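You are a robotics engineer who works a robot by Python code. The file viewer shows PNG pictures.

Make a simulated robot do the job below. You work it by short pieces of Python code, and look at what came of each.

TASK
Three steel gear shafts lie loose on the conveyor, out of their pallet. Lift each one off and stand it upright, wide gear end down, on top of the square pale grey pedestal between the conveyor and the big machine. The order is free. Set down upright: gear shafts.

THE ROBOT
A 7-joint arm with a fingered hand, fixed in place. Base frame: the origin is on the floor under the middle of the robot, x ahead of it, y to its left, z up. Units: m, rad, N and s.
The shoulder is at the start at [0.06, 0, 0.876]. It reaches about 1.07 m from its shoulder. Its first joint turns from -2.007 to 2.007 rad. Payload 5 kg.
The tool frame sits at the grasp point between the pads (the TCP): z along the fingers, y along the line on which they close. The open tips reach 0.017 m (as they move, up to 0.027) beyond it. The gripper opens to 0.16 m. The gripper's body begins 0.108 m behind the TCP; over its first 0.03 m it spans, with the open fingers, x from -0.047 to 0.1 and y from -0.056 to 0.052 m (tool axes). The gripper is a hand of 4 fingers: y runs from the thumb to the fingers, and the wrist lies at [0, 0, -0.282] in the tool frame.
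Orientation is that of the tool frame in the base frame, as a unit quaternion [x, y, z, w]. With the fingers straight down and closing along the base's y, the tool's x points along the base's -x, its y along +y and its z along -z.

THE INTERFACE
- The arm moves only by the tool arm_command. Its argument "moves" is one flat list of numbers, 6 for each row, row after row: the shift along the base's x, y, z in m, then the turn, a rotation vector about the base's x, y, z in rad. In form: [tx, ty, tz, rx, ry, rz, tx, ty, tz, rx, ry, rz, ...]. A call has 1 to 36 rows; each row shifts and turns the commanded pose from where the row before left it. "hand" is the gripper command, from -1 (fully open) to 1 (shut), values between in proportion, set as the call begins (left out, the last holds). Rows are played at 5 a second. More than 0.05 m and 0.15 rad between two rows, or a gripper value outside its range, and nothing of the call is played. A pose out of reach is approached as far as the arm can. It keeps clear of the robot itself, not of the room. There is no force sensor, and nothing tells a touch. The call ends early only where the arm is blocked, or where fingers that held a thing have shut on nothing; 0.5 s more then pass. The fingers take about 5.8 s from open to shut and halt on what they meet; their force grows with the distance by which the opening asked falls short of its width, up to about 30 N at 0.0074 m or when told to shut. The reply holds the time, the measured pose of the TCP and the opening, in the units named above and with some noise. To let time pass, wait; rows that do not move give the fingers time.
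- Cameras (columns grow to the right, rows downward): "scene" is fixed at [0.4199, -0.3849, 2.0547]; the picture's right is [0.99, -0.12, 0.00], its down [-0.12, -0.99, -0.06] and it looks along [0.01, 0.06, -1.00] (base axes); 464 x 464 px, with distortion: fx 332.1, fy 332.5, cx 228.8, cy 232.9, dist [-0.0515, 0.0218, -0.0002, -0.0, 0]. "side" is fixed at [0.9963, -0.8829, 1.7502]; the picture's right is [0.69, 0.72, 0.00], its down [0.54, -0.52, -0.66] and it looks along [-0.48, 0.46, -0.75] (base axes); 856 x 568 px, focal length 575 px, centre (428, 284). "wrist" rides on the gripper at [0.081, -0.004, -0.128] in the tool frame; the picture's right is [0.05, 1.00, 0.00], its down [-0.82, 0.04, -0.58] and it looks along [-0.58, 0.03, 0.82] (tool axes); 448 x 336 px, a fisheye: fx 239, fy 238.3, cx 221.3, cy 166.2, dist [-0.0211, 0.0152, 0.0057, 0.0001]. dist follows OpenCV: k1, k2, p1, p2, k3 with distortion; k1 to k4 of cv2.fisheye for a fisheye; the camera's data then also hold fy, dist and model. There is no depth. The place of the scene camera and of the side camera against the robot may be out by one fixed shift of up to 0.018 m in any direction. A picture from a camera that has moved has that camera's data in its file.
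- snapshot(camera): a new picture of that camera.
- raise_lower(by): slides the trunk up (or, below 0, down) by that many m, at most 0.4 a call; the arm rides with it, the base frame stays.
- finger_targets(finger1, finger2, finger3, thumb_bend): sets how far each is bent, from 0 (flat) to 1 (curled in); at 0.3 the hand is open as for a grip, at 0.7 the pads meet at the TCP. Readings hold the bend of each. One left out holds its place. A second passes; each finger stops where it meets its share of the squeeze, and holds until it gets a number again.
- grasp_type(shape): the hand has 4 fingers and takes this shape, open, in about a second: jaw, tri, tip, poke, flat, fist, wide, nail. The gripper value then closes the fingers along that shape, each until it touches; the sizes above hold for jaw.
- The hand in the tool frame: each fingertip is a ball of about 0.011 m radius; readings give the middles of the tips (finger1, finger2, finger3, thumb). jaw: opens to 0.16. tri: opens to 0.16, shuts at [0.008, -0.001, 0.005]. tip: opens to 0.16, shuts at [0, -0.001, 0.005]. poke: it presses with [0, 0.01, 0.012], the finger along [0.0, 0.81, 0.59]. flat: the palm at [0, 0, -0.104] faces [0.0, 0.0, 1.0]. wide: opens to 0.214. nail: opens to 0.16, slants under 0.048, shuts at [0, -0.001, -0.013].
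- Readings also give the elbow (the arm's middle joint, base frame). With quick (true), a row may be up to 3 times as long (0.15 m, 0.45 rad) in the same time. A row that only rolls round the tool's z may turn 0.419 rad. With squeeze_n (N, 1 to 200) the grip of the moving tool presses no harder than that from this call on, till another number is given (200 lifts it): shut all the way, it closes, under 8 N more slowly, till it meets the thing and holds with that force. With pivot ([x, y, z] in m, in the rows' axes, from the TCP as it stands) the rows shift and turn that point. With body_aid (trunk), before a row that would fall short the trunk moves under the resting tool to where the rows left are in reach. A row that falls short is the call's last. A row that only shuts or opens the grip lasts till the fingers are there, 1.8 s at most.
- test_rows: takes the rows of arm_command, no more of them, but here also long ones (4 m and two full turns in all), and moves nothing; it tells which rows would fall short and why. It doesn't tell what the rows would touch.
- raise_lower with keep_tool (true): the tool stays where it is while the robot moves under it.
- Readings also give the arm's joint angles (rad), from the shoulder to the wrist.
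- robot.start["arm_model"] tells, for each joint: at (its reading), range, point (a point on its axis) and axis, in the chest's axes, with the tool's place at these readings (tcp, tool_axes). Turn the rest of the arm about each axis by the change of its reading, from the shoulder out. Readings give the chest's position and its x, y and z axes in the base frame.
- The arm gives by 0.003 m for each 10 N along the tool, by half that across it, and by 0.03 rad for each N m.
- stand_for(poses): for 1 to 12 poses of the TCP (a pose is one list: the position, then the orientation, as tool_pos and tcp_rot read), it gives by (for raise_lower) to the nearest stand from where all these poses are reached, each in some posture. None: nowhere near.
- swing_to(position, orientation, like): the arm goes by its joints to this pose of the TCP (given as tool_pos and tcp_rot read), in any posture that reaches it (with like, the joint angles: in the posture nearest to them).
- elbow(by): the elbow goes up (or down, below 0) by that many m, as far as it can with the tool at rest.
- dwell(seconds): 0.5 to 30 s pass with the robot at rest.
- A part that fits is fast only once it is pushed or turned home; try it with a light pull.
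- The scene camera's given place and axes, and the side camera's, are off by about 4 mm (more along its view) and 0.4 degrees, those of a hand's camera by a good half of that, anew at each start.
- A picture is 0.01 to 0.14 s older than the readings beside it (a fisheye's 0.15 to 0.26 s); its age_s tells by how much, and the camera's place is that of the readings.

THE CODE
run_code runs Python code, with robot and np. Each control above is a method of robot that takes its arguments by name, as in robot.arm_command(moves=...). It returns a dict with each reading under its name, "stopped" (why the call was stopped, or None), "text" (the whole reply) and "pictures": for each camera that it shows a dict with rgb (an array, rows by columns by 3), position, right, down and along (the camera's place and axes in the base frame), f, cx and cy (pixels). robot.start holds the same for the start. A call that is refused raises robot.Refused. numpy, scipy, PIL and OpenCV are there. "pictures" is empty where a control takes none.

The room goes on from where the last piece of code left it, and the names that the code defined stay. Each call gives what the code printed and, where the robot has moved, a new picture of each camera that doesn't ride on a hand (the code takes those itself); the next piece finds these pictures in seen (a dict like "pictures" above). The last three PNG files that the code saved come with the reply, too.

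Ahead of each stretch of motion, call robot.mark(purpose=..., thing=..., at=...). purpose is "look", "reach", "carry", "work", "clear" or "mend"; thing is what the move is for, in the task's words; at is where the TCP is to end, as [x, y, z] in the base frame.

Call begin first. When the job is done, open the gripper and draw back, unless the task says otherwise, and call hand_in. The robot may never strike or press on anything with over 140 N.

Request:
begin()

```text
The code runs in /workdir/runs/start0.
time: 0.0
tool_pos: [0.5228, -0.2478, 1.0653]
tcp_rot: [0.0, 1.0, -0.001, 0.0]
grip_width: 0.1601
shape: jaw
bend: [0.3, 0.3, 0.3, 0.3]
fingertips: [[0.0298, 0.0897, 0.0073], [-0.0006, 0.0899, 0.0069], [-0.0296, 0.0904, 0.0071], [0.0, -0.0923, 0.0038]]
joint angles: [0.696, 0.291, 0.293, 1.105, -0.853, 2.187, -2.77]
elbow: [0.1832, -0.0866, 1.2333]
trunk travel left (down, up): [-0.485, 0.505]
chest position: [0.0, 0.0002, 0.8751]
chest axes: [[1.0, -0.0002, -0.0001], [0.0002, 1.0, 0.0], [0.0001, 0.0, 1.0]]
at 0 s; pictures: scene, side
```

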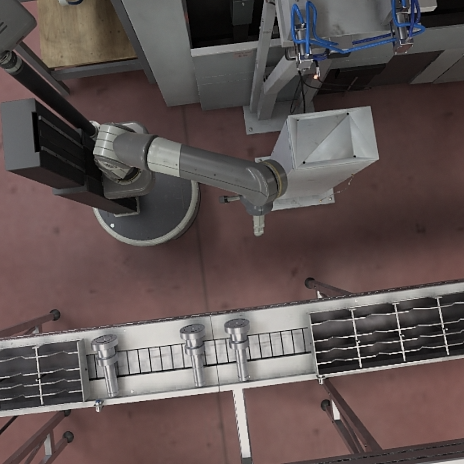

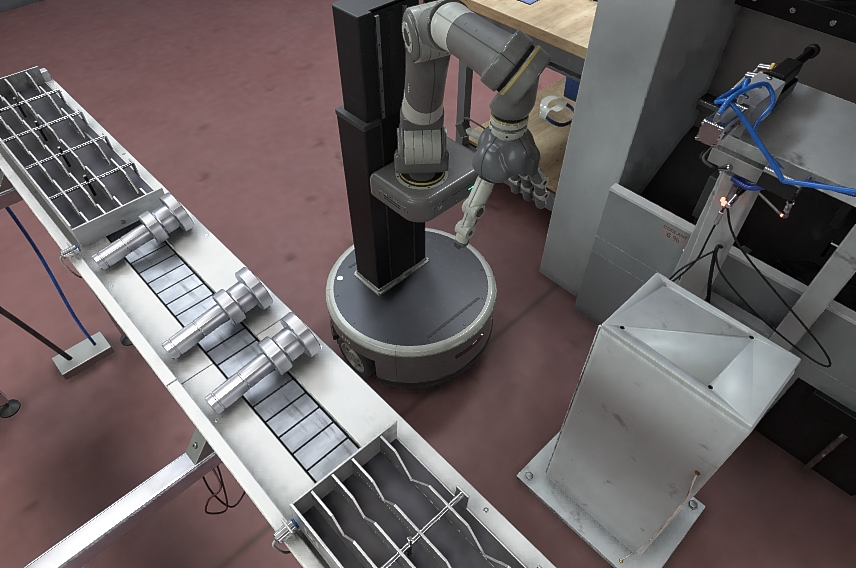

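```python
import numpy as np, cv2
from PIL import Image
S=robot.start
print(S.keys())
print(S['arm_model'])
for k,p in S['pictures'].items():
    print(k,{a:(b if a!='rgb' else b.shape) for a,b in p.items()})
def crop(img,x0,y0,x1,y1,s,name,grid=None):
    c=cv2.resize(np.ascontiguousarray(img[y0:y1,x0:x1]),None,fx=s,fy=s,interpolation=cv2.INTER_CUBIC)
    if grid:
        for x in range((x0//grid+1)*grid,x1,grid):
            X=int((x-x0+.5)*s); cv2.line(c,(X,0),(X,8),(255,255,0),1); cv2.putText(c,str(x),(X-10,20),0,0.35,(255,255,0),1)
        for y in range((y0//grid+1)*grid,y1,grid):
            Y=int((y-y0+.5)*s); cv2.line(c,(0,Y),(8,Y),(255,255,0),1); cv2.putText(c,str(y),(10,Y+4),0,0.35,(255,255,0),1)
    Image.fromarray(c).save(name); return c
sc=S['pictures']['scene']; sd=S['pictures']['side']
crop(sc['rgb'],70,300,290,410,5,'a.png',10)
crop(sd['rgb'],70,170,350,440,4,'b.png',20)
crop(sd['rgb'],570,250,830,450,4,'c.png',20)
```

```text
dict_keys(['stopped', 'text', 'time', 'tool_pos', 'tcp_rot', 'grip_width', 'shape', 'bend', 'fingertips', 'joint angles', 'elbow', 'trunk travel left (down, up)', 'chest position', 'chest axes', 'pictures', 'arm_model'])
{'at': [0.69691, 0.29217, 0.29252, 1.10549, -0.85382, 2.18637, -2.77036], 'range': [[-1.95477, 1.95477], [-0.31416, 2.70526], [-2.56563, 2.56563], [0.03491, 2.56563], [-2.86234, 2.86234], [-2.86234, 2.86234], [-3.00197, 3.00197]], 'point': [[0.06, 0.0, -0.0999], [0.06, 0.0, 0.0001], [0.0856, -0.0214, 0.1112], [0.1805, -0.086, 0.3597], [0.2849, -0.1378, 0.4214], [0.5236, -0.2478, 0.4704], [0.5236, -0.2478, 0.4004]], 'axis': [[0.0001, 0.0, -1.0], [0.6419, 0.7668, 0.0], [0.2208, -0.1849, 0.9576], [0.4029, 0.9115, 0.0831], [0.8929, -0.4114, 0.1832], [0.8071, 0.3131, -0.5005], [0.0, -0.0011, -1.0]], 'slides': [False, False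, False, False, False, False, False], 'tcp': [0.5236, -0.2481, 0.1887], 'tool_axes': [[-1.0, 0.0007, 0.0], [0.0007, 1.0, -0.0011], [0.0, -0.0011, -1.0]]}
scene {'position': array([ 0.4199, -0.3849,  2.0547]), 'right': array([ 0.9924, -0.1234,  0.    ]), 'down': array([-0.1232, -0.9905, -0.0603]), 'along': array([ 0.0074,  0.0598, -0.9982]), 'f': 332.1, 'cx': 228.8, 'cy': 232.9, 'fy': 332.5, 'dist': array([-0.0515,  0.0218, -0.0002, -0.    ,  0.    ]), 'model': 'radial', 'age_s': 0.097, 'rgb': (464, 464, 3)}
wrist {'position': array([ 0.4428, -0.2514,  1.1923]), 'right': array([-5.040e-02,  9.987e-01, -5.000e-04]), 'down': array([0.8147, 0.0414, 0.5784]), 'along': array([ 0.5777,  0.0288, -0.8158]), 'f': 239.0, 'cx': 221.3, 'cy': 166.2, 'fy': 238.3, 'dist': array([-0.0211,  0.0152,  0.0057,  0.0001]), 'model': 'fisheye', 'age_s': 0.24, 'rgb': (336, 448, 3)}
side {'position': array([ 0.9963, -0.8829,  1.7502]), 'right': array([0.6933, 0.7206, 0.    ]), 'down': array([ 0.54  , -0.5196, -0.6621]), 'along': array([-0.4771,  0.4591, -0.7494]), 'f': 575.1, 'cx': 428.0, 'cy': 284.0, 'age_s': 0.099, 'rgb': (568, 856, 3)}
at 0 s; pictures: a.png, b.png, c.png
```

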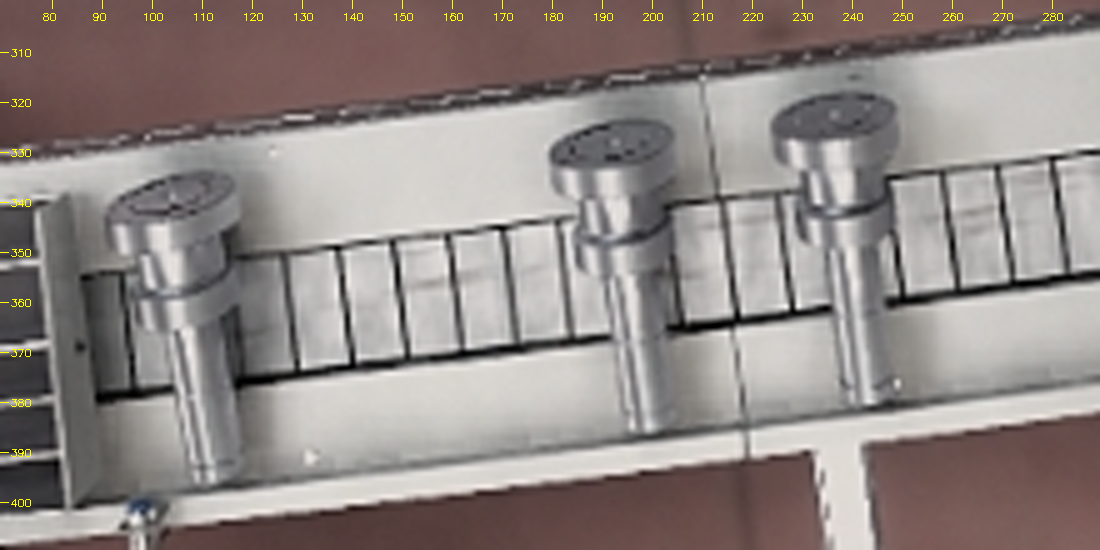

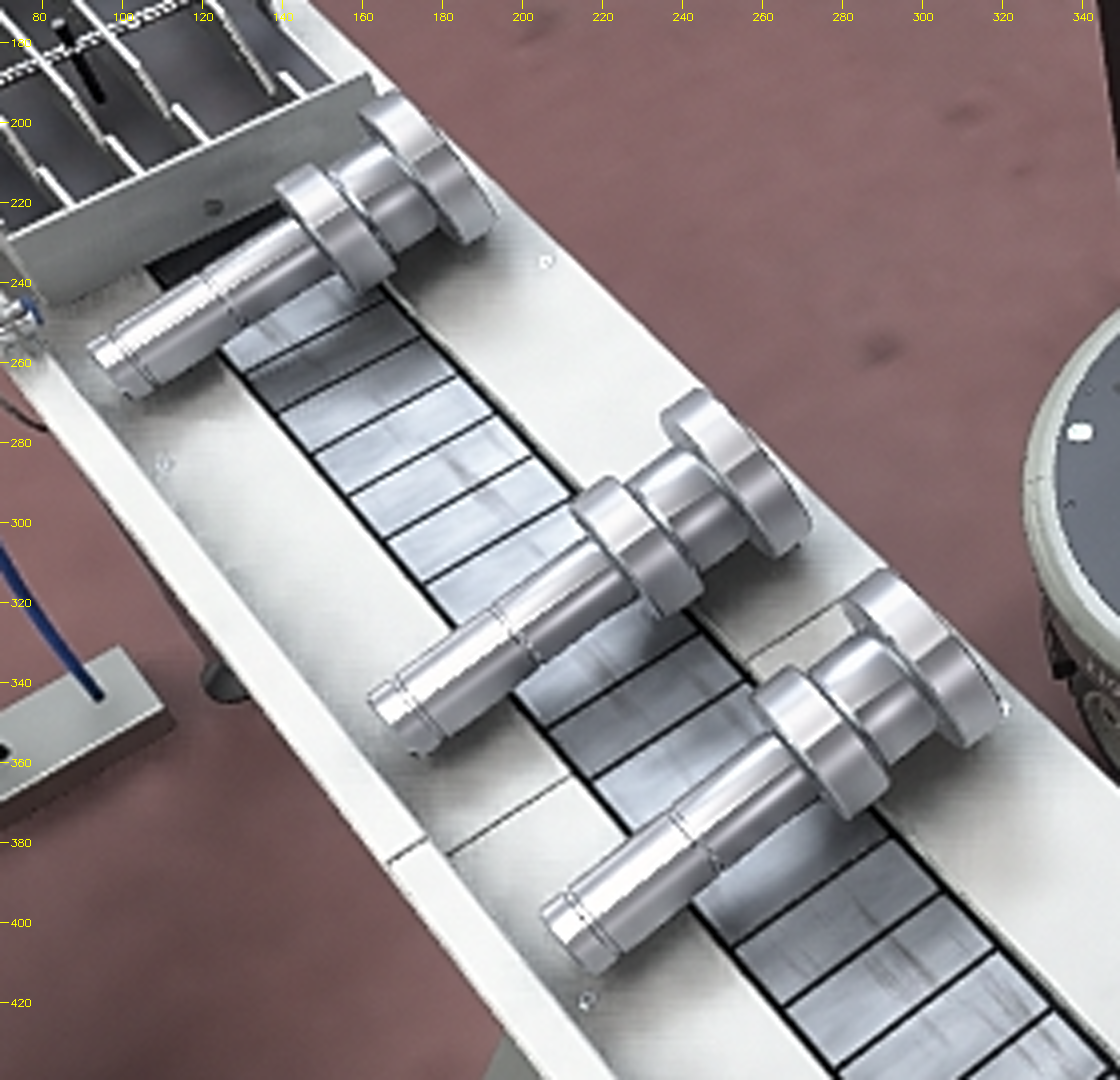

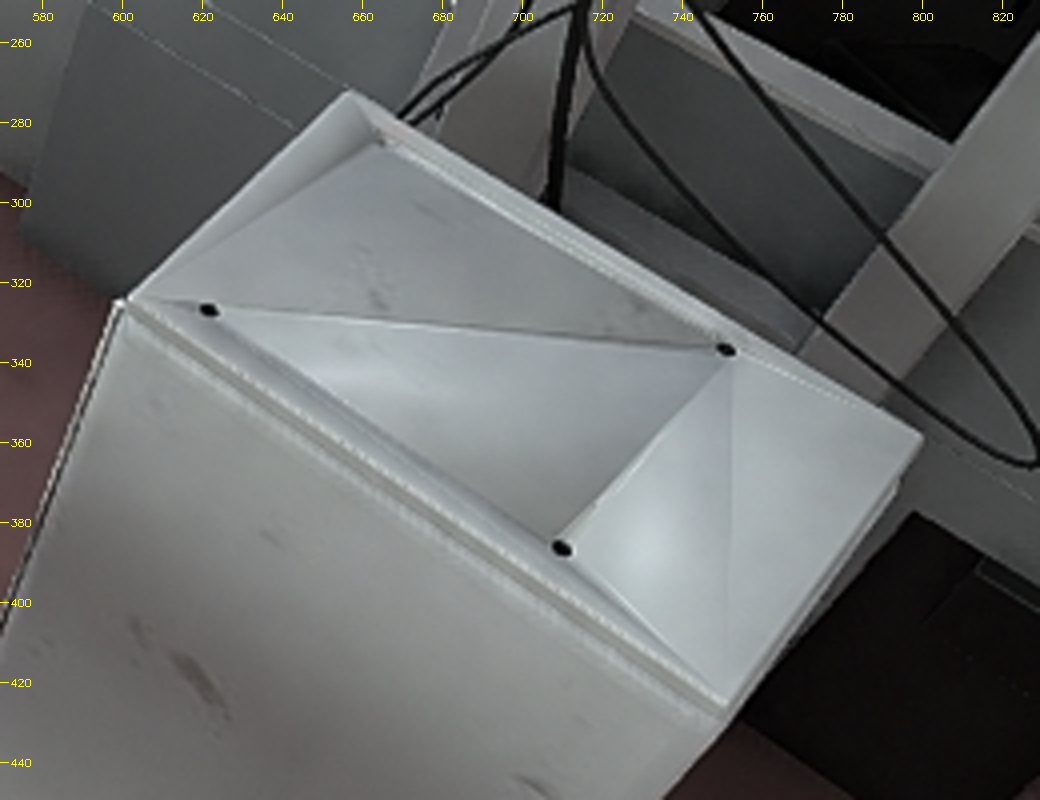

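```python
crop(sc['rgb'],260,85,400,215,7,'a.png',10)
crop(S['pictures']['wrist']['rgb'],0,0,448,336,2,'b.png',40)
crop(sc['rgb'],0,0,464,464,2,'c.png',40)
```

```text
at 0 s; pictures: a.png, b.png, c.png
```

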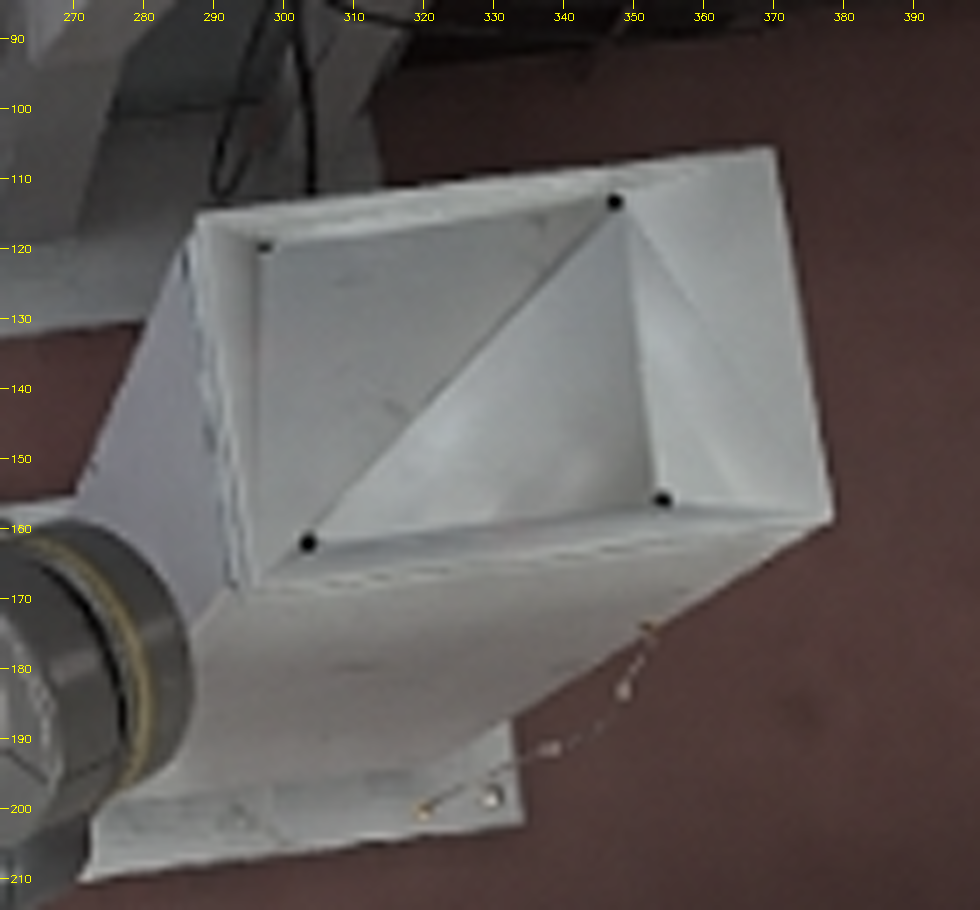

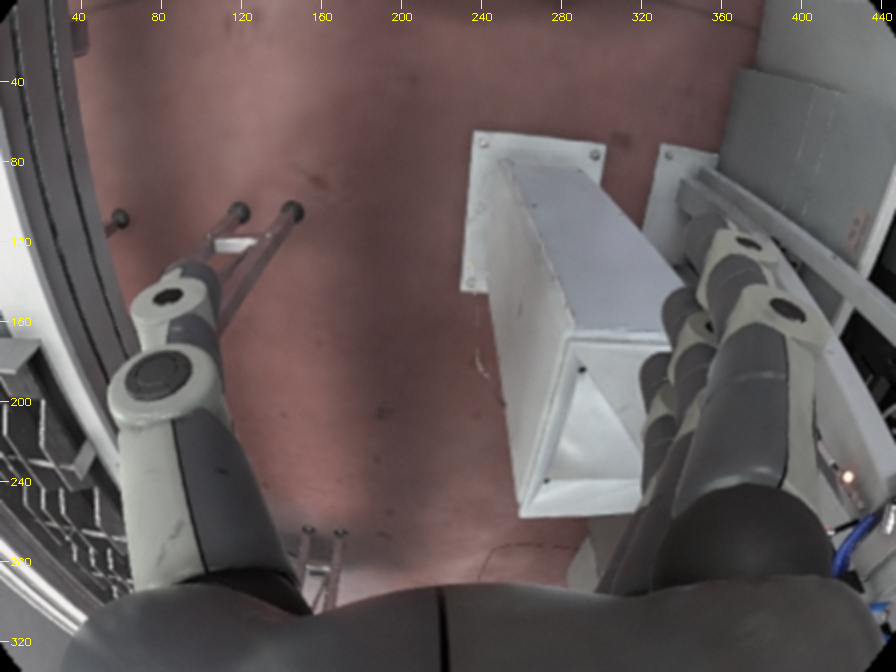

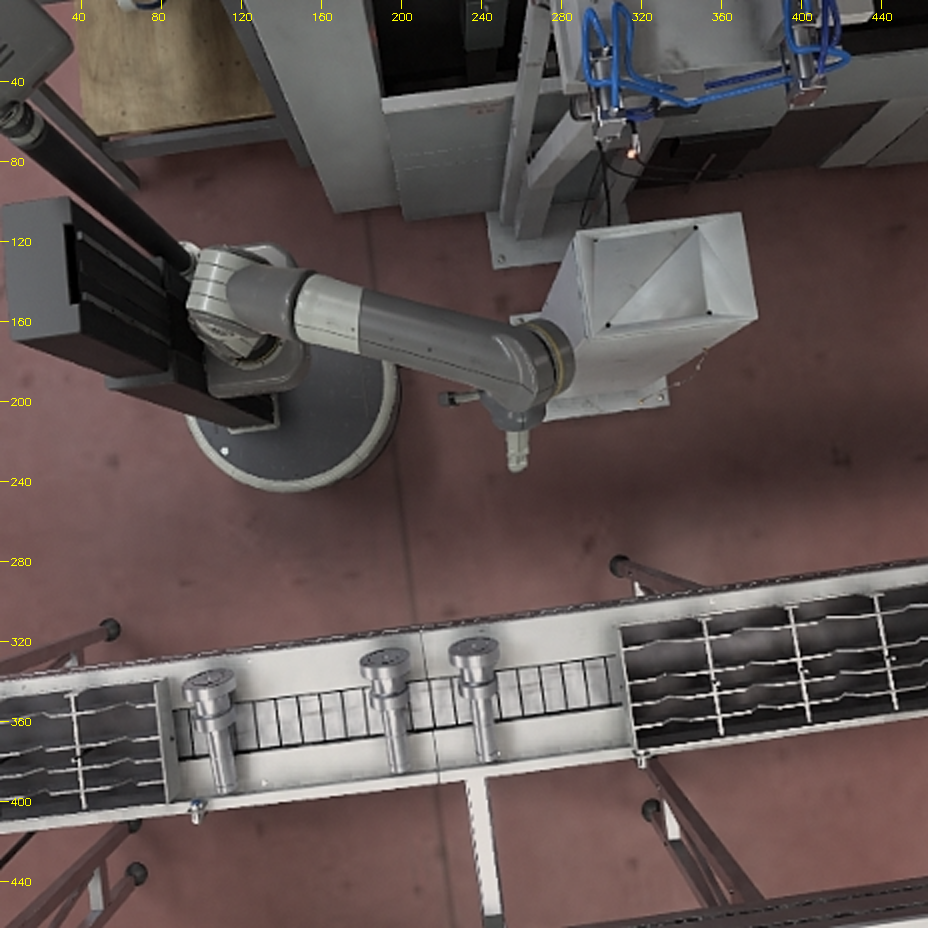

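```python
from scipy.spatial.transform import Rotation as Rot
from scipy.optimize import least_squares
def K(c): return np.array([[c['f'],0,c['cx']],[0,c.get('fy',c['f']),c['cy']],[0,0,1.]])
def Rc(c): return np.array([c['right'],c['down'],c['along']])
def ray(c,uv):
    p=np.array([[uv]],float)
    m=c.get('model')
    if m=='fisheye': n=cv2.fisheye.undistortPoints(p,K(c),np.array(c['dist'],float))[0,0]
    elif m=='radial': n=cv2.undistortPoints(p,K(c),np.array(c['dist'],float))[0,0]
    else: n=np.array([(uv[0]-c['cx'])/c['f'],(uv[1]-c['cy'])/c['f']])
    d=Rc(c).T@np.array([n[0],n[1],1]); return np.array(c['position'],float),d/np.linalg.norm(d)
def proj(c,P):
    P=np.atleast_2d(P); q=(P-c['position'])@Rc(c).T
    m=c.get('model'); fy=c.get('fy',c['f'])
    if m=='fisheye':
        r=np.hypot(q[:,0],q[:,1]); th=np.arctan2(r,q[:,2]); k=c['dist']
        td=th*(1+k[0]*th**2+k[1]*th**4+k[2]*th**6+k[3]*th**8); x=q[:,0]/np.maximum(r,1e-9)*td; y=q[:,1]/np.maximum(r,1e-9)*td
    else:
        x=q[:,0]/q[:,2]; y=q[:,1]/q[:,2]
        if m=='radial':
            k=c['dist']; r2=x*x+y*y; s=1+k[0]*r2+k[1]*r2*r2+k[4]*r2**3
            x,y=x*s+2*k[2]*x*y+k[3]*(r2+2*x*x), y*s+k[2]*(r2+2*y*y)+2*k[3]*x*y
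    return np.c_[c['f']*x+c['cx'],fy*y+c['cy']]
def tri(*obs):
    A=np.zeros((3,3));b=np.zeros(3)
    for c,uv in obs:
        o,d=ray(c,uv); M=np.eye(3)-np.outer(d,d); A+=M;b+=M@o
    P=np.linalg.solve(A,b)
    return P,[np.round(proj(c,P)[0]-uv,1) for c,uv in obs]
def onz(c,uv,z):
    o,d=ray(c,uv); return o+d*(z-o[2])/d[2]
def px(x0,y0,s): return lambda X,Y:(x0+X/s-.5,y0+Y/s-.5)
np.set_printoptions(precision=4,suppress=True)
wr=S['pictures']['wrist']
a=px(260,85,7); c_=px(570,250,4); w=px(0,0,2)
pts={'h_near_left':(a(308,543),c_(208,310),w(582,370)),'h_near_right':(a(662,499),c_(562,548),w(547,480)),'h_far_right':(a(615,202),c_(726,349),None),'h_far_left':(a(264,246),c_(381,140),None),
'c_far_left':(a(197,213),c_(349,90),None),'c_far_right':(a(775,147),c_(923,436),None),'c_near_right':(a(833,515),c_(728,706),w(522,517)),'c_near_left':(a(250,585),c_(128,298),w(570,338))}
for k,(p,q,r) in pts.items():
    print(k,tri((sc,p),(sd,q)))
    if r: print('   w+sc',tri((sc,p),(wr,r)),'w+sd',tri((sd,q),(wr,r)))
a=px(70,300,5); b=px(70,170,4)
for k,(p,q) in {'screw1':(a(311,457),b(164,464)),'screw2':(a(897,384),b(587,1000)),'screw3':(a(273,153),b(546,262)),'seam_near':(a(744,425),b(450,855)),'seam_rail':(a(749,457),b(387,863))}.items():
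    print(k,tri((sc,p),(sd,q)))
```

```text
h_near_left (array([ 0.7511, -0.0717,  0.777 ]), [array([-0.8,  0.9]), array([ 2.1, -0.3])])
   w+sc (array([ 0.7449, -0.0853,  0.82  ]), [array([0.7, 1.5]), array([ 2.9, -0.4])]) w+sd (array([ 0.7558, -0.0899,  0.8027]), [array([ 2.3, -1.7]), array([-2.1, -1.6])])
h_near_right (array([ 0.9536, -0.0703,  0.7763]), [array([-0.9,  0.9]), array([ 2.7, -0.3])])
   w+sc (array([ 0.9429, -0.0826,  0.8137]), [array([0.4, 1.6]), array([ 2.3, -0. ])]) w+sd (array([ 0.9526, -0.0894,  0.8021]), [array([ 2.2, -1.8]), array([-1.5, -1.2])])
h_far_right (array([0.9536, 0.1036, 0.7758]), [array([-0.9,  1. ]), array([ 2.6, -0.4])])
h_far_left (array([0.7507, 0.101 , 0.7773]), [array([-0.7,  0.9]), array([ 1.9, -0.4])])
c_far_left (array([0.7165, 0.126 , 0.7734]), [array([-0.7,  0.9]), array([ 1.9, -0.4])])
c_far_right (array([1.0492, 0.1244, 0.7761]), [array([-1.2,  1.2]), array([ 3.5, -0.6])])
c_near_right (array([ 1.0497, -0.0906,  0.774 ]), [array([-1.1,  1.1]), array([ 3.3, -0.4])])
   w+sc (array([ 1.0357, -0.1014,  0.8133]), [array([0.3, 1.4]), array([1.8, 0.1])]) w+sd (array([ 1.046 , -0.109 ,  0.8012]), [array([ 3.1, -2.4]), array([-1.7, -1.4])])
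c_near_left (array([ 0.7161, -0.0909,  0.7719]), [array([-0.9,  1. ]), array([ 2.4, -0.3])])
   w+sc (array([ 0.7132, -0.1022,  0.8077]), [array([0.7, 1.7]), array([ 3.2, -0.3])]) w+sd (array([ 0.7204, -0.1084,  0.7947]), [array([ 1.8, -1.2]), array([-1.6, -1.3])])
screw1 (array([ 0.0306, -0.8139,  0.9036]), [array([-0.3,  0.6]), array([1.2, 0.1])])
screw2 (array([ 0.4341, -0.8135,  0.9052]), [array([-0.5,  1. ]), array([ 2.4, -0. ])])
screw3 (array([ 0.0273, -0.6056,  0.8999]), [array([-0.2,  0.4]), array([0.7, 0.1])])
seam_near (array([ 0.3296, -0.8238,  0.9051]), [array([ 0.1, -0.3]), array([-0.6, -0. ])])
seam_rail (array([ 0.3297, -0.8429,  0.9202]), [array([-0.3,  0.7]), array([1.7, 0. ])])
at 0 s; pictures: none, as the robot has not moved
```

```python
def snap(cam,n=1):
    ims=[]
    for i in range(n):
        r=robot.snapshot(camera=cam); c=r['pictures'][cam]; ims.append(c['rgb'].astype(float))
    c=dict(c); c['rgb']=np.clip(np.mean(ims,0)+.5,0,255).astype(np.uint8); return c
sc0=snap('scene',4); sd0=snap('side',4); wr0=snap('wrist',4)
print(wr0['position'],wr['position'])
crop(sd0['rgb'],430,100,570,260,6,'a.png',10)
crop(sc0['rgb'],210,150,300,245,10,'b.png',10)
crop(sd0['rgb'],490,400,730,568,4,'c.png',20)
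```

```text
[ 0.4428 -0.2514  1.1923] [ 0.4428 -0.2514  1.1923]
at 0 s; pictures: a.png, b.png, c.png
```

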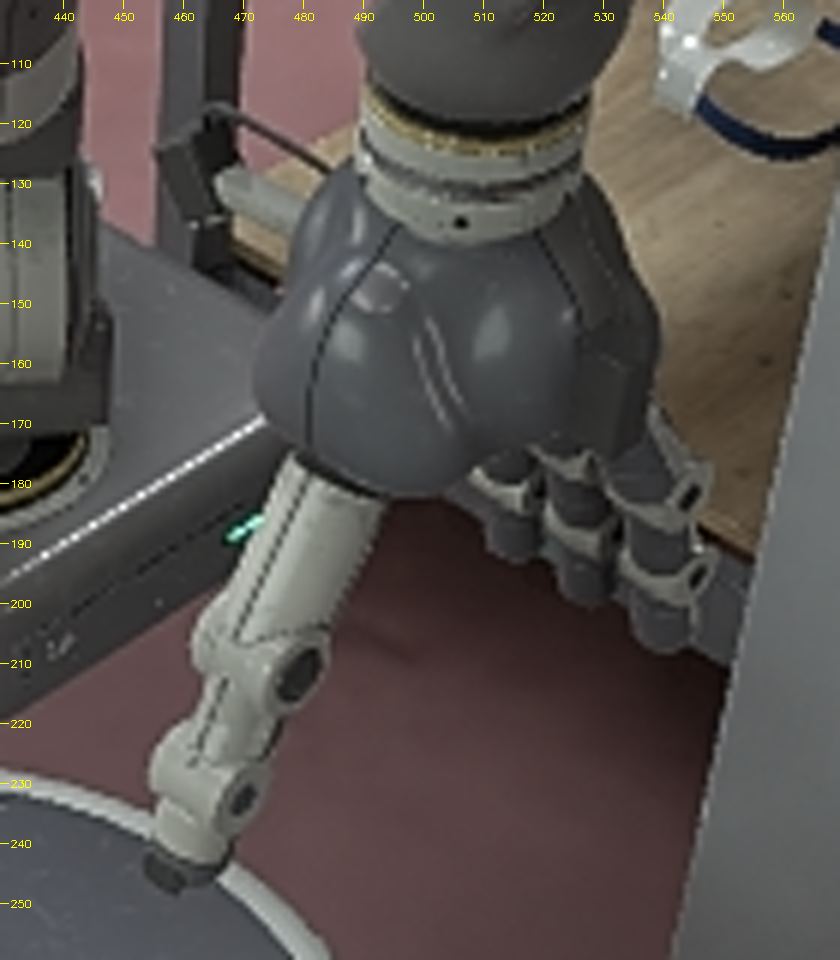

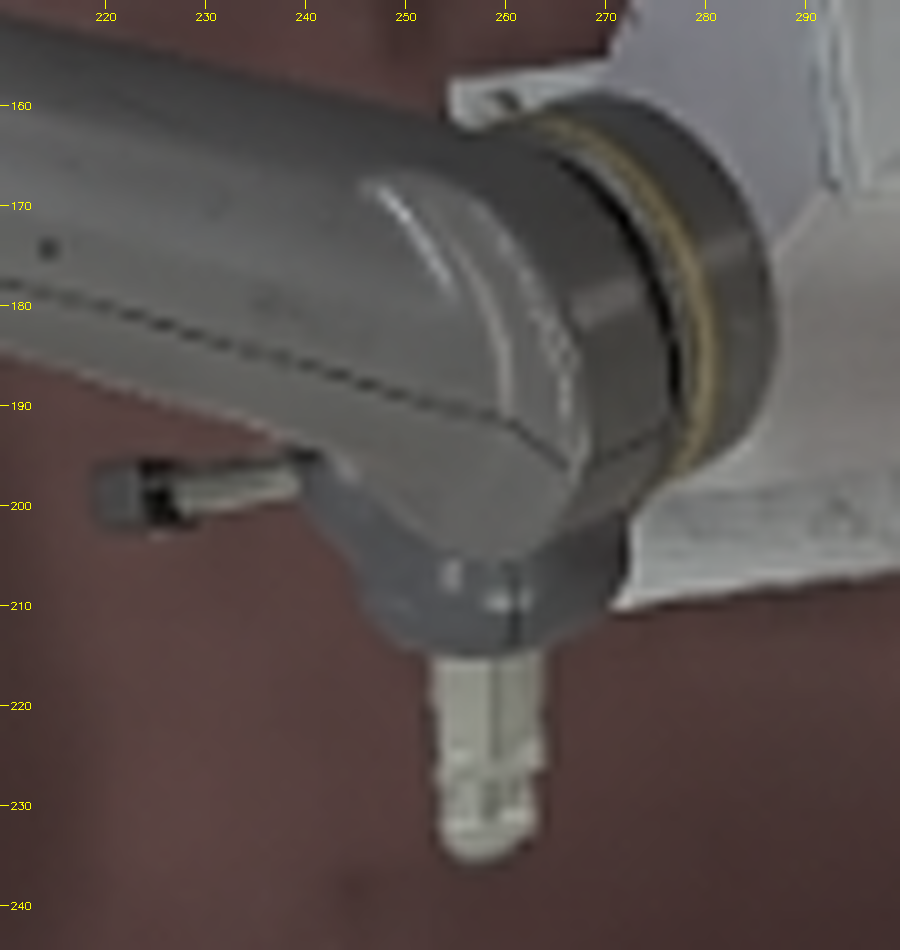

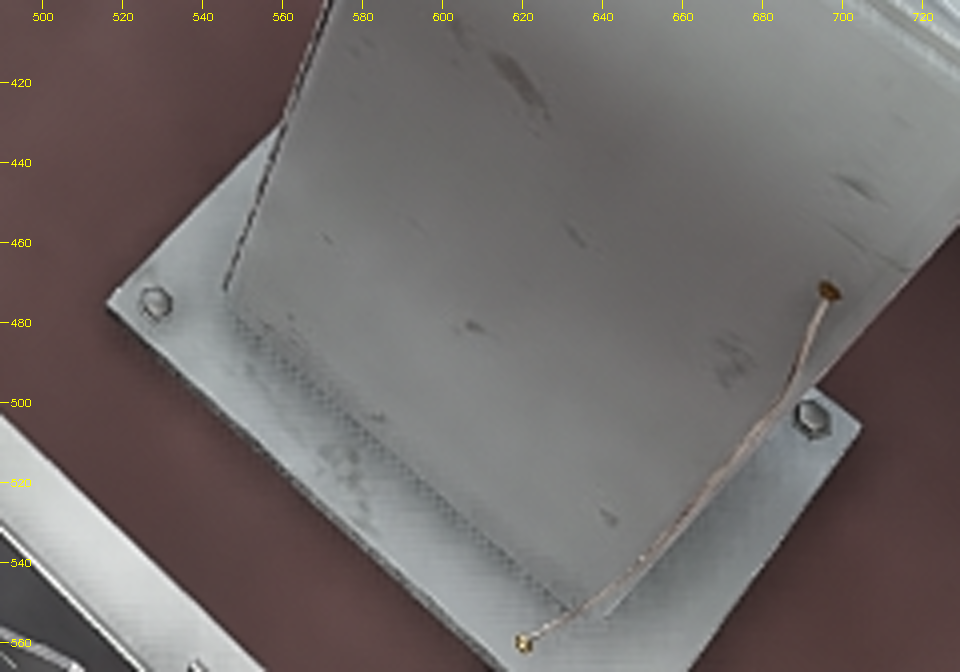

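```python
def tipsW(r):
    R=Rot.from_quat(r['tcp_rot']); return np.array(r['tool_pos'])+R.apply(np.array(r['fingertips']))
def overlay(c,box,s,name,balls=(),lines=(),grid=10):
    x0,y0,x1,y1=box
    im=crop(c['rgb'],x0,y0,x1,y1,s,name,grid)
    f=lambda P:((proj(c,P)-[x0,y0]+.5)*s)
    for P,r in balls:
        u=f(P)[0]; rr=r*c['f']/np.linalg.norm(P-c['position'])*s
        cv2.circle(im,(int(u[0]),int(u[1])),max(1,int(rr)),(255,0,0),1)
    for L in lines:
        cv2.polylines(im,[np.round(f(L)).astype(np.int32)],False,(0,255,0),1)
    Image.fromarray(im).save(name); return im
T=tipsW(S)
overlay(sd0,(430,100,570,260),6,'a.png',[(t,.011) for t in T]+[(wr['position'],.005)])
overlay(sc0,(210,150,300,245),10,'b.png',[(t,.011) for t in T]+[(wr['position'],.005)])
overlay(wr0,(0,0,448,336),3,'c.png',[(t,.011) for t in T],grid=20);
```

```text
at 0 s; pictures: a.png, b.png, c.png
```

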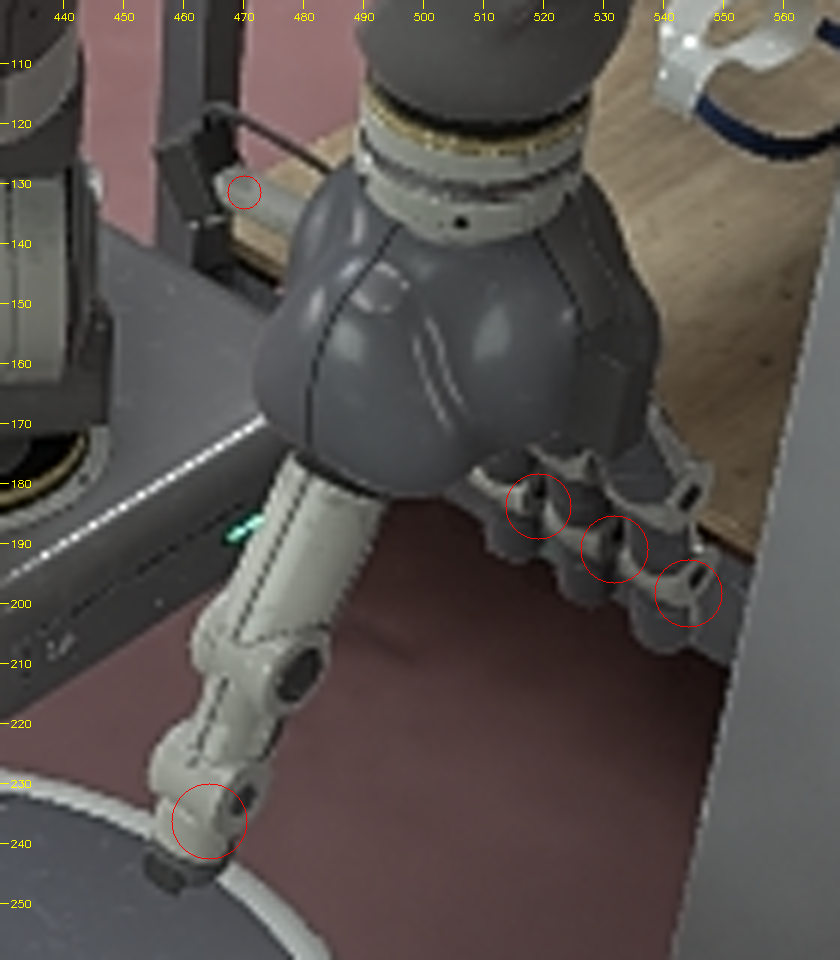

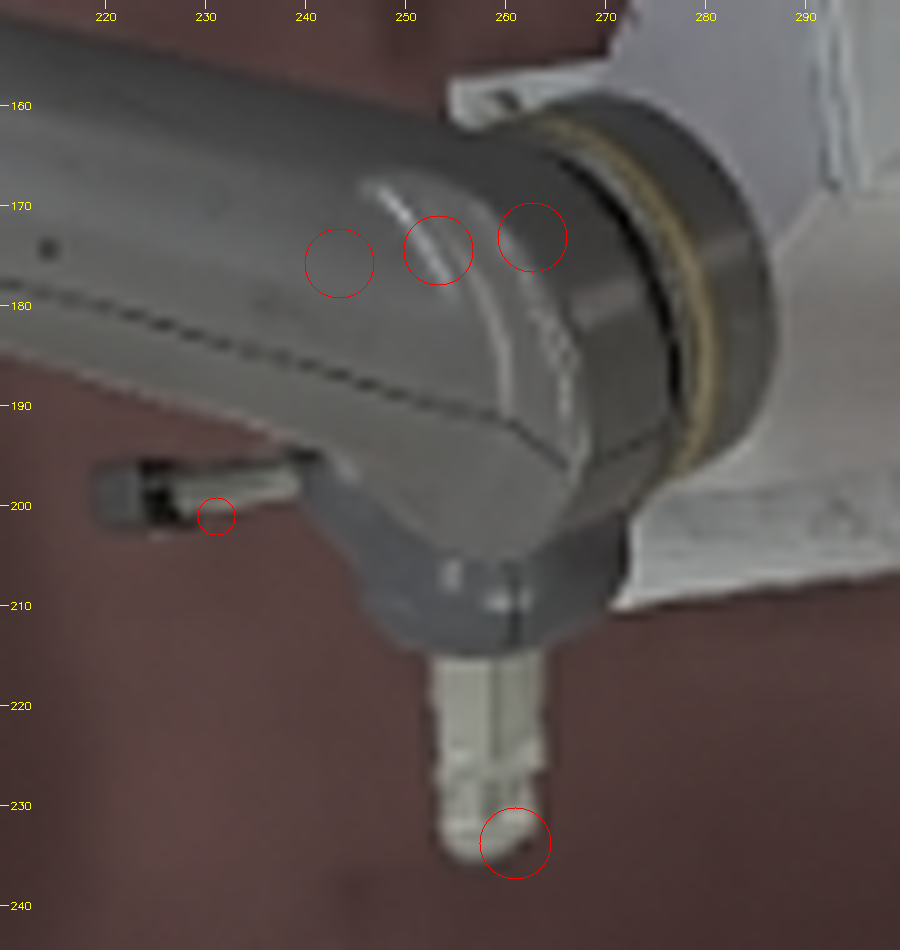

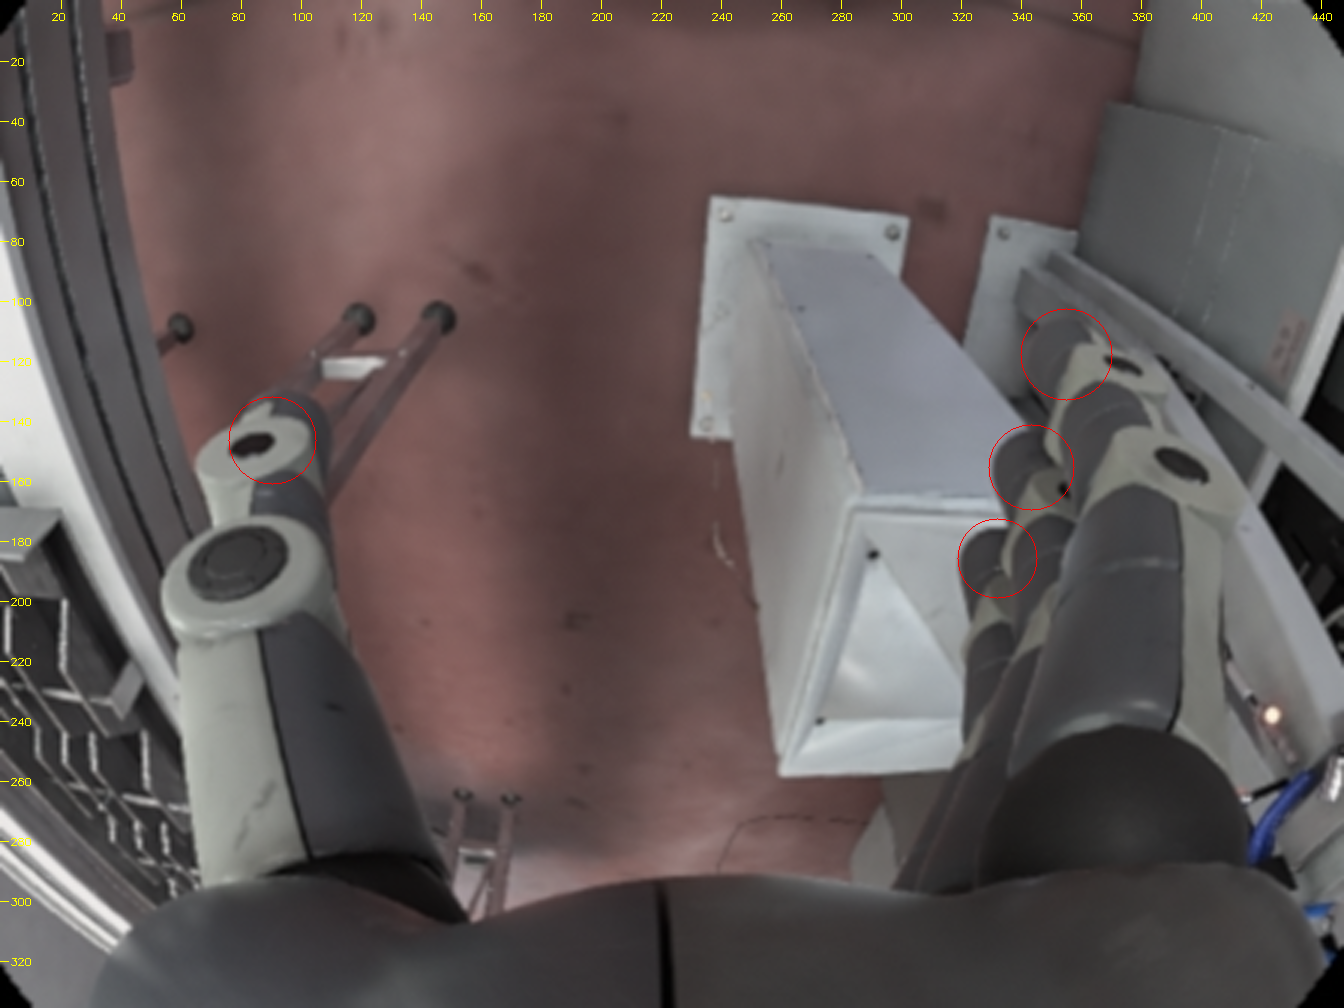

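```python
a7=px(260,85,7); c4=px(570,250,4); w3=px(0,0,3); s2=px(0,0,2); a10=px(210,150,10); d6=px(430,100,6); e4=px(490,400,4); a5=px(70,300,5); b4=px(70,170,4)
def blob(c,uv,dark=True,r=3):
    g=c['rgb'].astype(float).mean(2); u,v=uv
    for it in range(3):
        x0,y0=int(round(u)),int(round(v)); P=g[y0-r:y0+r+1,x0-r:x0+r+1]
        bg=np.median(np.r_[P[0],P[-1],P[:,0],P[:,-1]]); W=(bg-P) if dark else (P-bg); W=np.clip(W-.3*W.max(),0,None)
        yy,xx=np.mgrid[-r:r+1,-r:r+1]; u=x0+(W*xx).sum()/W.sum(); v=y0+(W*yy).sum()/W.sum()
    return (u,v)
sc0['k']='scene'; sd0['k']='side'; wr0['k']='wrist'
OBS={
'hNL':[(sc0,blob(sc0,a7(308,543)),.3),(sd0,blob(sd0,c4(208,310),r=4),.3),(wr0,blob(wr0,w3(873,554)),.3)],
'hNR':[(sc0,blob(sc0,a7(662,499)),.3),(sd0,blob(sd0,c4(562,548),r=4),.3),(wr0,blob(wr0,w3(820,721)),.3)],
'hFR':[(sc0,blob(sc0,a7(615,202)),.3),(sd0,blob(sd0,c4(726,349),r=4),.3)],
'cFL':[(sc0,a7(197,213),.7),(sd0,c4(349,90),.7)],
'cFR':[(sc0,a7(775,147),.7),(sd0,c4(923,436),.7)],
'cNR':[(sc0,a7(833,515),1),(sd0,c4(728,706),1),(wr0,w3(783,775),1)],
'boltNL':[(sd0,e4(155,301),.6),(wr0,w3(725,214),.6)],
'boltFL':[(sc0,a10(508,100),.7),(wr0,w3(892,232),.6)],
'plFL':[(sc0,a10(448,79),.6),(wr0,w3(909,217),.6)],
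'plNL':[(sd0,e4(106,302),.6),(wr0,w3(710,196),.6)],
'boltNR':[(sc0,a7(491,796),.6),(wr0,w3(707,424),.6)],
'plNR':[(sc0,a7(524,821),.6),(wr0,w3(691,436),.6)],
'stud0':[(sc0,a7(423,809),.5),(sd0,e4(523,643),.5),(wr0,w3(708,397),.7)],
'stud1':[(sc0,a7(648,628),.5),(sd0,e4(829,291),.5),(wr0,w3(757,604),1)],
'led':[(sc0,blob(sc0,s2(631,153),False,4),.7),(sd0,blob(sd0,(723,200),False,5),.7),(wr0,blob(wr0,w3(1272,714),False,5),.7)],
'foot':[(sc0,s2(619,565),1),(wr0,w3(438,317),1)],
'bolt2':[(sc0,s2(502,259),.7),(wr0,w3(1003,233),.7)],
'screw1':[(sc0,a5(311,457),.6),(sd0,b4(164,464),.6)],
'screw2':[(sc0,a5(897,384),.6),(sd0,b4(587,1000),.6)],
'screw3':[(sc0,a5(273,153),.6),(sd0,b4(546,262),.6)],
'seam_rail':[(sc0,a5(749,457),.7),(sd0,b4(387,863),.7)],
}
KNOWN=[(T[0],sd0,d6(512,531),.8),(T[1],sd0,d6(586,573),.8),(T[2],sd0,d6(663,621),.8),(T[3],sd0,d6(190,850),1.),(T[3],sc0,a10(481,827),.7)]
for i in range(4): KNOWN.append((T[i],wr0,proj(wr0,T[i])[0]+[.5,.7],1.5))
IDX={'scene':3,'side':9,'wrist':15}
def corr(c,x=None,k=None):
    x=CAL if x is None else x; k=k or c['k']; i=IDX[k]; d=dict(c); R=Rc(c)
    d['position']=np.array(c['position'])+R.T@x[i:i+3]+(x[:3] if k!='wrist' else 0)
    R2=Rot.from_rotvec(x[i+3:i+6]).as_matrix()@R; d['right'],d['down'],d['along']=R2; return d
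SIG=np.r_[[.009]*3,[.003,.003,.006],[.005]*3,[.003,.003,.006],[.005]*3,[.002,.002,.003],[.003]*3]
def bundle(verbose=True):
    global CAL,PT
    names=list(OBS); P0=np.array([tri(*[(c,uv) for c,uv,s in OBS[n]])[0] for n in names])
    def res(x):
        r=[x[:21]/SIG]; P=x[21:].reshape(-1,3); cc={}
        def C(c):
            if id(c) not in cc: cc[id(c)]=corr(c,x)
            return cc[id(c)]
        for n,p in zip(names,P):
            for c,uv,s in OBS[n]: r.append((proj(C(c),p)[0]-uv)/s)
        for p,c,uv,s in KNOWN: r.append((proj(C(c),p)[0]-uv)/s)
        D=dict(zip(names,P))
        r.append([(D['hNL'][2]-D[k][2])/.001 for k in('hNR','hFR')])
        return np.concatenate(r)
    o=least_squares(res,np.r_[np.zeros(21),P0.ravel()],loss='soft_l1',f_scale=1.5,x_scale=.005)
    CAL=o.x[:21]; PT=dict(zip(names,o.x[21:].reshape(-1,3)))
    sd_=np.sqrt(np.diag(np.linalg.inv(o.jac.T@o.jac)))
    if verbose:
        print(CAL.reshape(-1,3),o.cost)
        for j,n in enumerate(names): print(n,PT[n],sd_[21+3*j:24+3*j],[tuple(np.round(proj(corr(c),PT[n])[0]-uv,1).tolist()) for c,uv,s in OBS[n]])
        print([tuple(np.round(proj(corr(c),p)[0]-uv,1).tolist()) for p,c,uv,s in KNOWN])
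bundle()
```

```text
[[ 0.006   0.0003  0.0078]
 [ 0.0009  0.0001  0.0025]
 [ 0.0063 -0.0022 -0.0031]
 [-0.     -0.0012 -0.0034]
 [-0.002  -0.0015  0.0023]
 [-0.0003 -0.0003  0.0001]
 [-0.0002 -0.0008 -0.0005]] 50.25459926818326
hNL [ 0.7587 -0.084   0.8034] [0.0019 0.0017 0.0027] [(0.2, 0.1), (-0.1, 0.1), (0.1, -0.1)]
hNR [ 0.9578 -0.084   0.8034] [0.003  0.002  0.0028] [(0.0, 0.2), (-0.0, 0.0), (0.2, 0.1)]
hFR [0.9578 0.0876 0.8033] [0.0032 0.003  0.0029] [(0.1, 0.0), (-0.0, -0.0)]
cFL [0.7243 0.1106 0.8007] [0.0023 0.0048 0.0054] [(0.0, -0.1), (-0.0, 0.0)]
cFR [1.0511 0.1078 0.8035] [0.004  0.0052 0.0055] [(-0.4, 0.4), (0.2, -0.1)]
cNR [ 1.052  -0.103   0.8008] [0.004  0.003  0.0042] [(-0.2, 0.3), (0.3, -0.2), (-0.2, -0.2)]
boltNL [ 0.688  -0.1432  0.0374] [0.0034 0.0042 0.0142] [(0.1, -0.0), (-0.1, -0.1)]
boltFL [ 0.7087  0.1721 -0.0522] [0.0115 0.0192 0.0592] [(0.2, 0.2), (0.1, -0.1)]
plFL [0.6615 0.17   0.0281] [0.0085 0.017  0.0502] [(-0.0, -0.0), (-0.0, 0.0)]
plNL [ 0.6608 -0.1687  0.0308] [0.0033 0.004  0.0143] [(0.1, -0.0), (-0.1, -0.1)]
boltNR [ 1.0963 -0.14    0.0146] [0.0125 0.0048 0.0271] [(-0.0, -0.0), (-0.0, -0.0)]
plNR [ 1.1195 -0.1679  0.023 ] [0.0125 0.0045 0.0259] [(-0.0, 0.1), (0.1, 0.0)]
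stud0 [ 1.0266 -0.1476  0.0348] [0.0055 0.0042 0.0139] [(-0.2, 0.2), (0.3, -0.1), (-0.6, -0.4)]
stud1 [ 1.0321 -0.1097  0.5742] [0.0041 0.0031 0.0061] [(-0.0, -0.2), (-0.2, 0.1), (0.5, 1.1)]
led [0.764  0.2025 0.9803] [0.0023 0.0044 0.0027] [(-11.4, -9.6), (-0.2, 0.1), (-1.7, 0.5)]
foot [ 0.8966 -0.6386  0.0075] [0.0124 0.0099 0.0366] [(-0.1, 0.1), (0.1, 0.1)]
bolt2 [0.662  0.3526 0.0279] [0.0075 0.0194 0.0414] [(-0.0, -0.0), (-0.0, 0.0)]
screw1 [ 0.0418 -0.8145  0.9199] [0.0054 0.004  0.0051] [(0.0, -0.1), (-0.1, -0.0)]
screw2 [ 0.4424 -0.8149  0.9217] [0.0031 0.0037 0.0045] [(-0.1, 0.2), (0.1, 0.0)]
screw3 [ 0.0402 -0.6075  0.9181] [0.0051 0.0031 0.0049] [(0.1, -0.2), (-0.1, -0.0)]
seam_rail [ 0.3388 -0.8437  0.9362] [0.0038 0.0039 0.0048] [(0.1, -0.2), (-0.1, -0.0)]
[(0.5, 0.2), (0.6, 0.3), (-0.1, -0.5), (-0.4, -1.0), (0.3, -0.1), (-0.2, -0.2), (-0.3, -0.3), (-0.3, -0.3), (-0.4, -0.2)]
at 0 s; pictures: none, as the robot has not moved
```

```python
OBS['led']=OBS['led'][1:]
bundle(False); print(CAL.reshape(-1,3)); print({k:PT[k] for k in('hNL','hNR','hFR','cFL','cFR','cNR','screw1','screw2','screw3','seam_rail','led')})
crop(sd0['rgb'],195,300,335,425,8,'a.png',10)
crop(sd0['rgb'],150,255,290,370,8,'b.png',10)
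crop(sc0['rgb'],170,310,260,395,12,'c.png',10);
```

```text
[[ 0.0066 -0.0006  0.0065]
 [ 0.0013 -0.0001  0.0026]
 [ 0.0056 -0.0016 -0.0042]
 [-0.0004 -0.0012 -0.0029]
 [-0.0038 -0.0022  0.0018]
 [-0.0003 -0.0004  0.0001]
 [ 0.0003 -0.0005  0.0005]]
{'hNL': array([ 0.7586, -0.0843,  0.8039]), 'hNR': array([ 0.9574, -0.0845,  0.8038]), 'hFR': array([0.9577, 0.0868, 0.8039]), 'cFL': array([0.7245, 0.1094, 0.8023]), 'cFR': array([1.0508, 0.1064, 0.8047]), 'cNR': array([ 1.0516, -0.1035,  0.801 ]), 'screw1': array([ 0.0422, -0.8135,  0.9204]), 'screw2': array([ 0.4422, -0.8143,  0.9217]), 'screw3': array([ 0.0409, -0.6068,  0.919 ]), 'seam_rail': array([ 0.3387, -0.843 ,  0.9363]), 'led': array([0.7632, 0.2072, 0.9789])}
at 0 s; pictures: a.png, b.png, c.png
```

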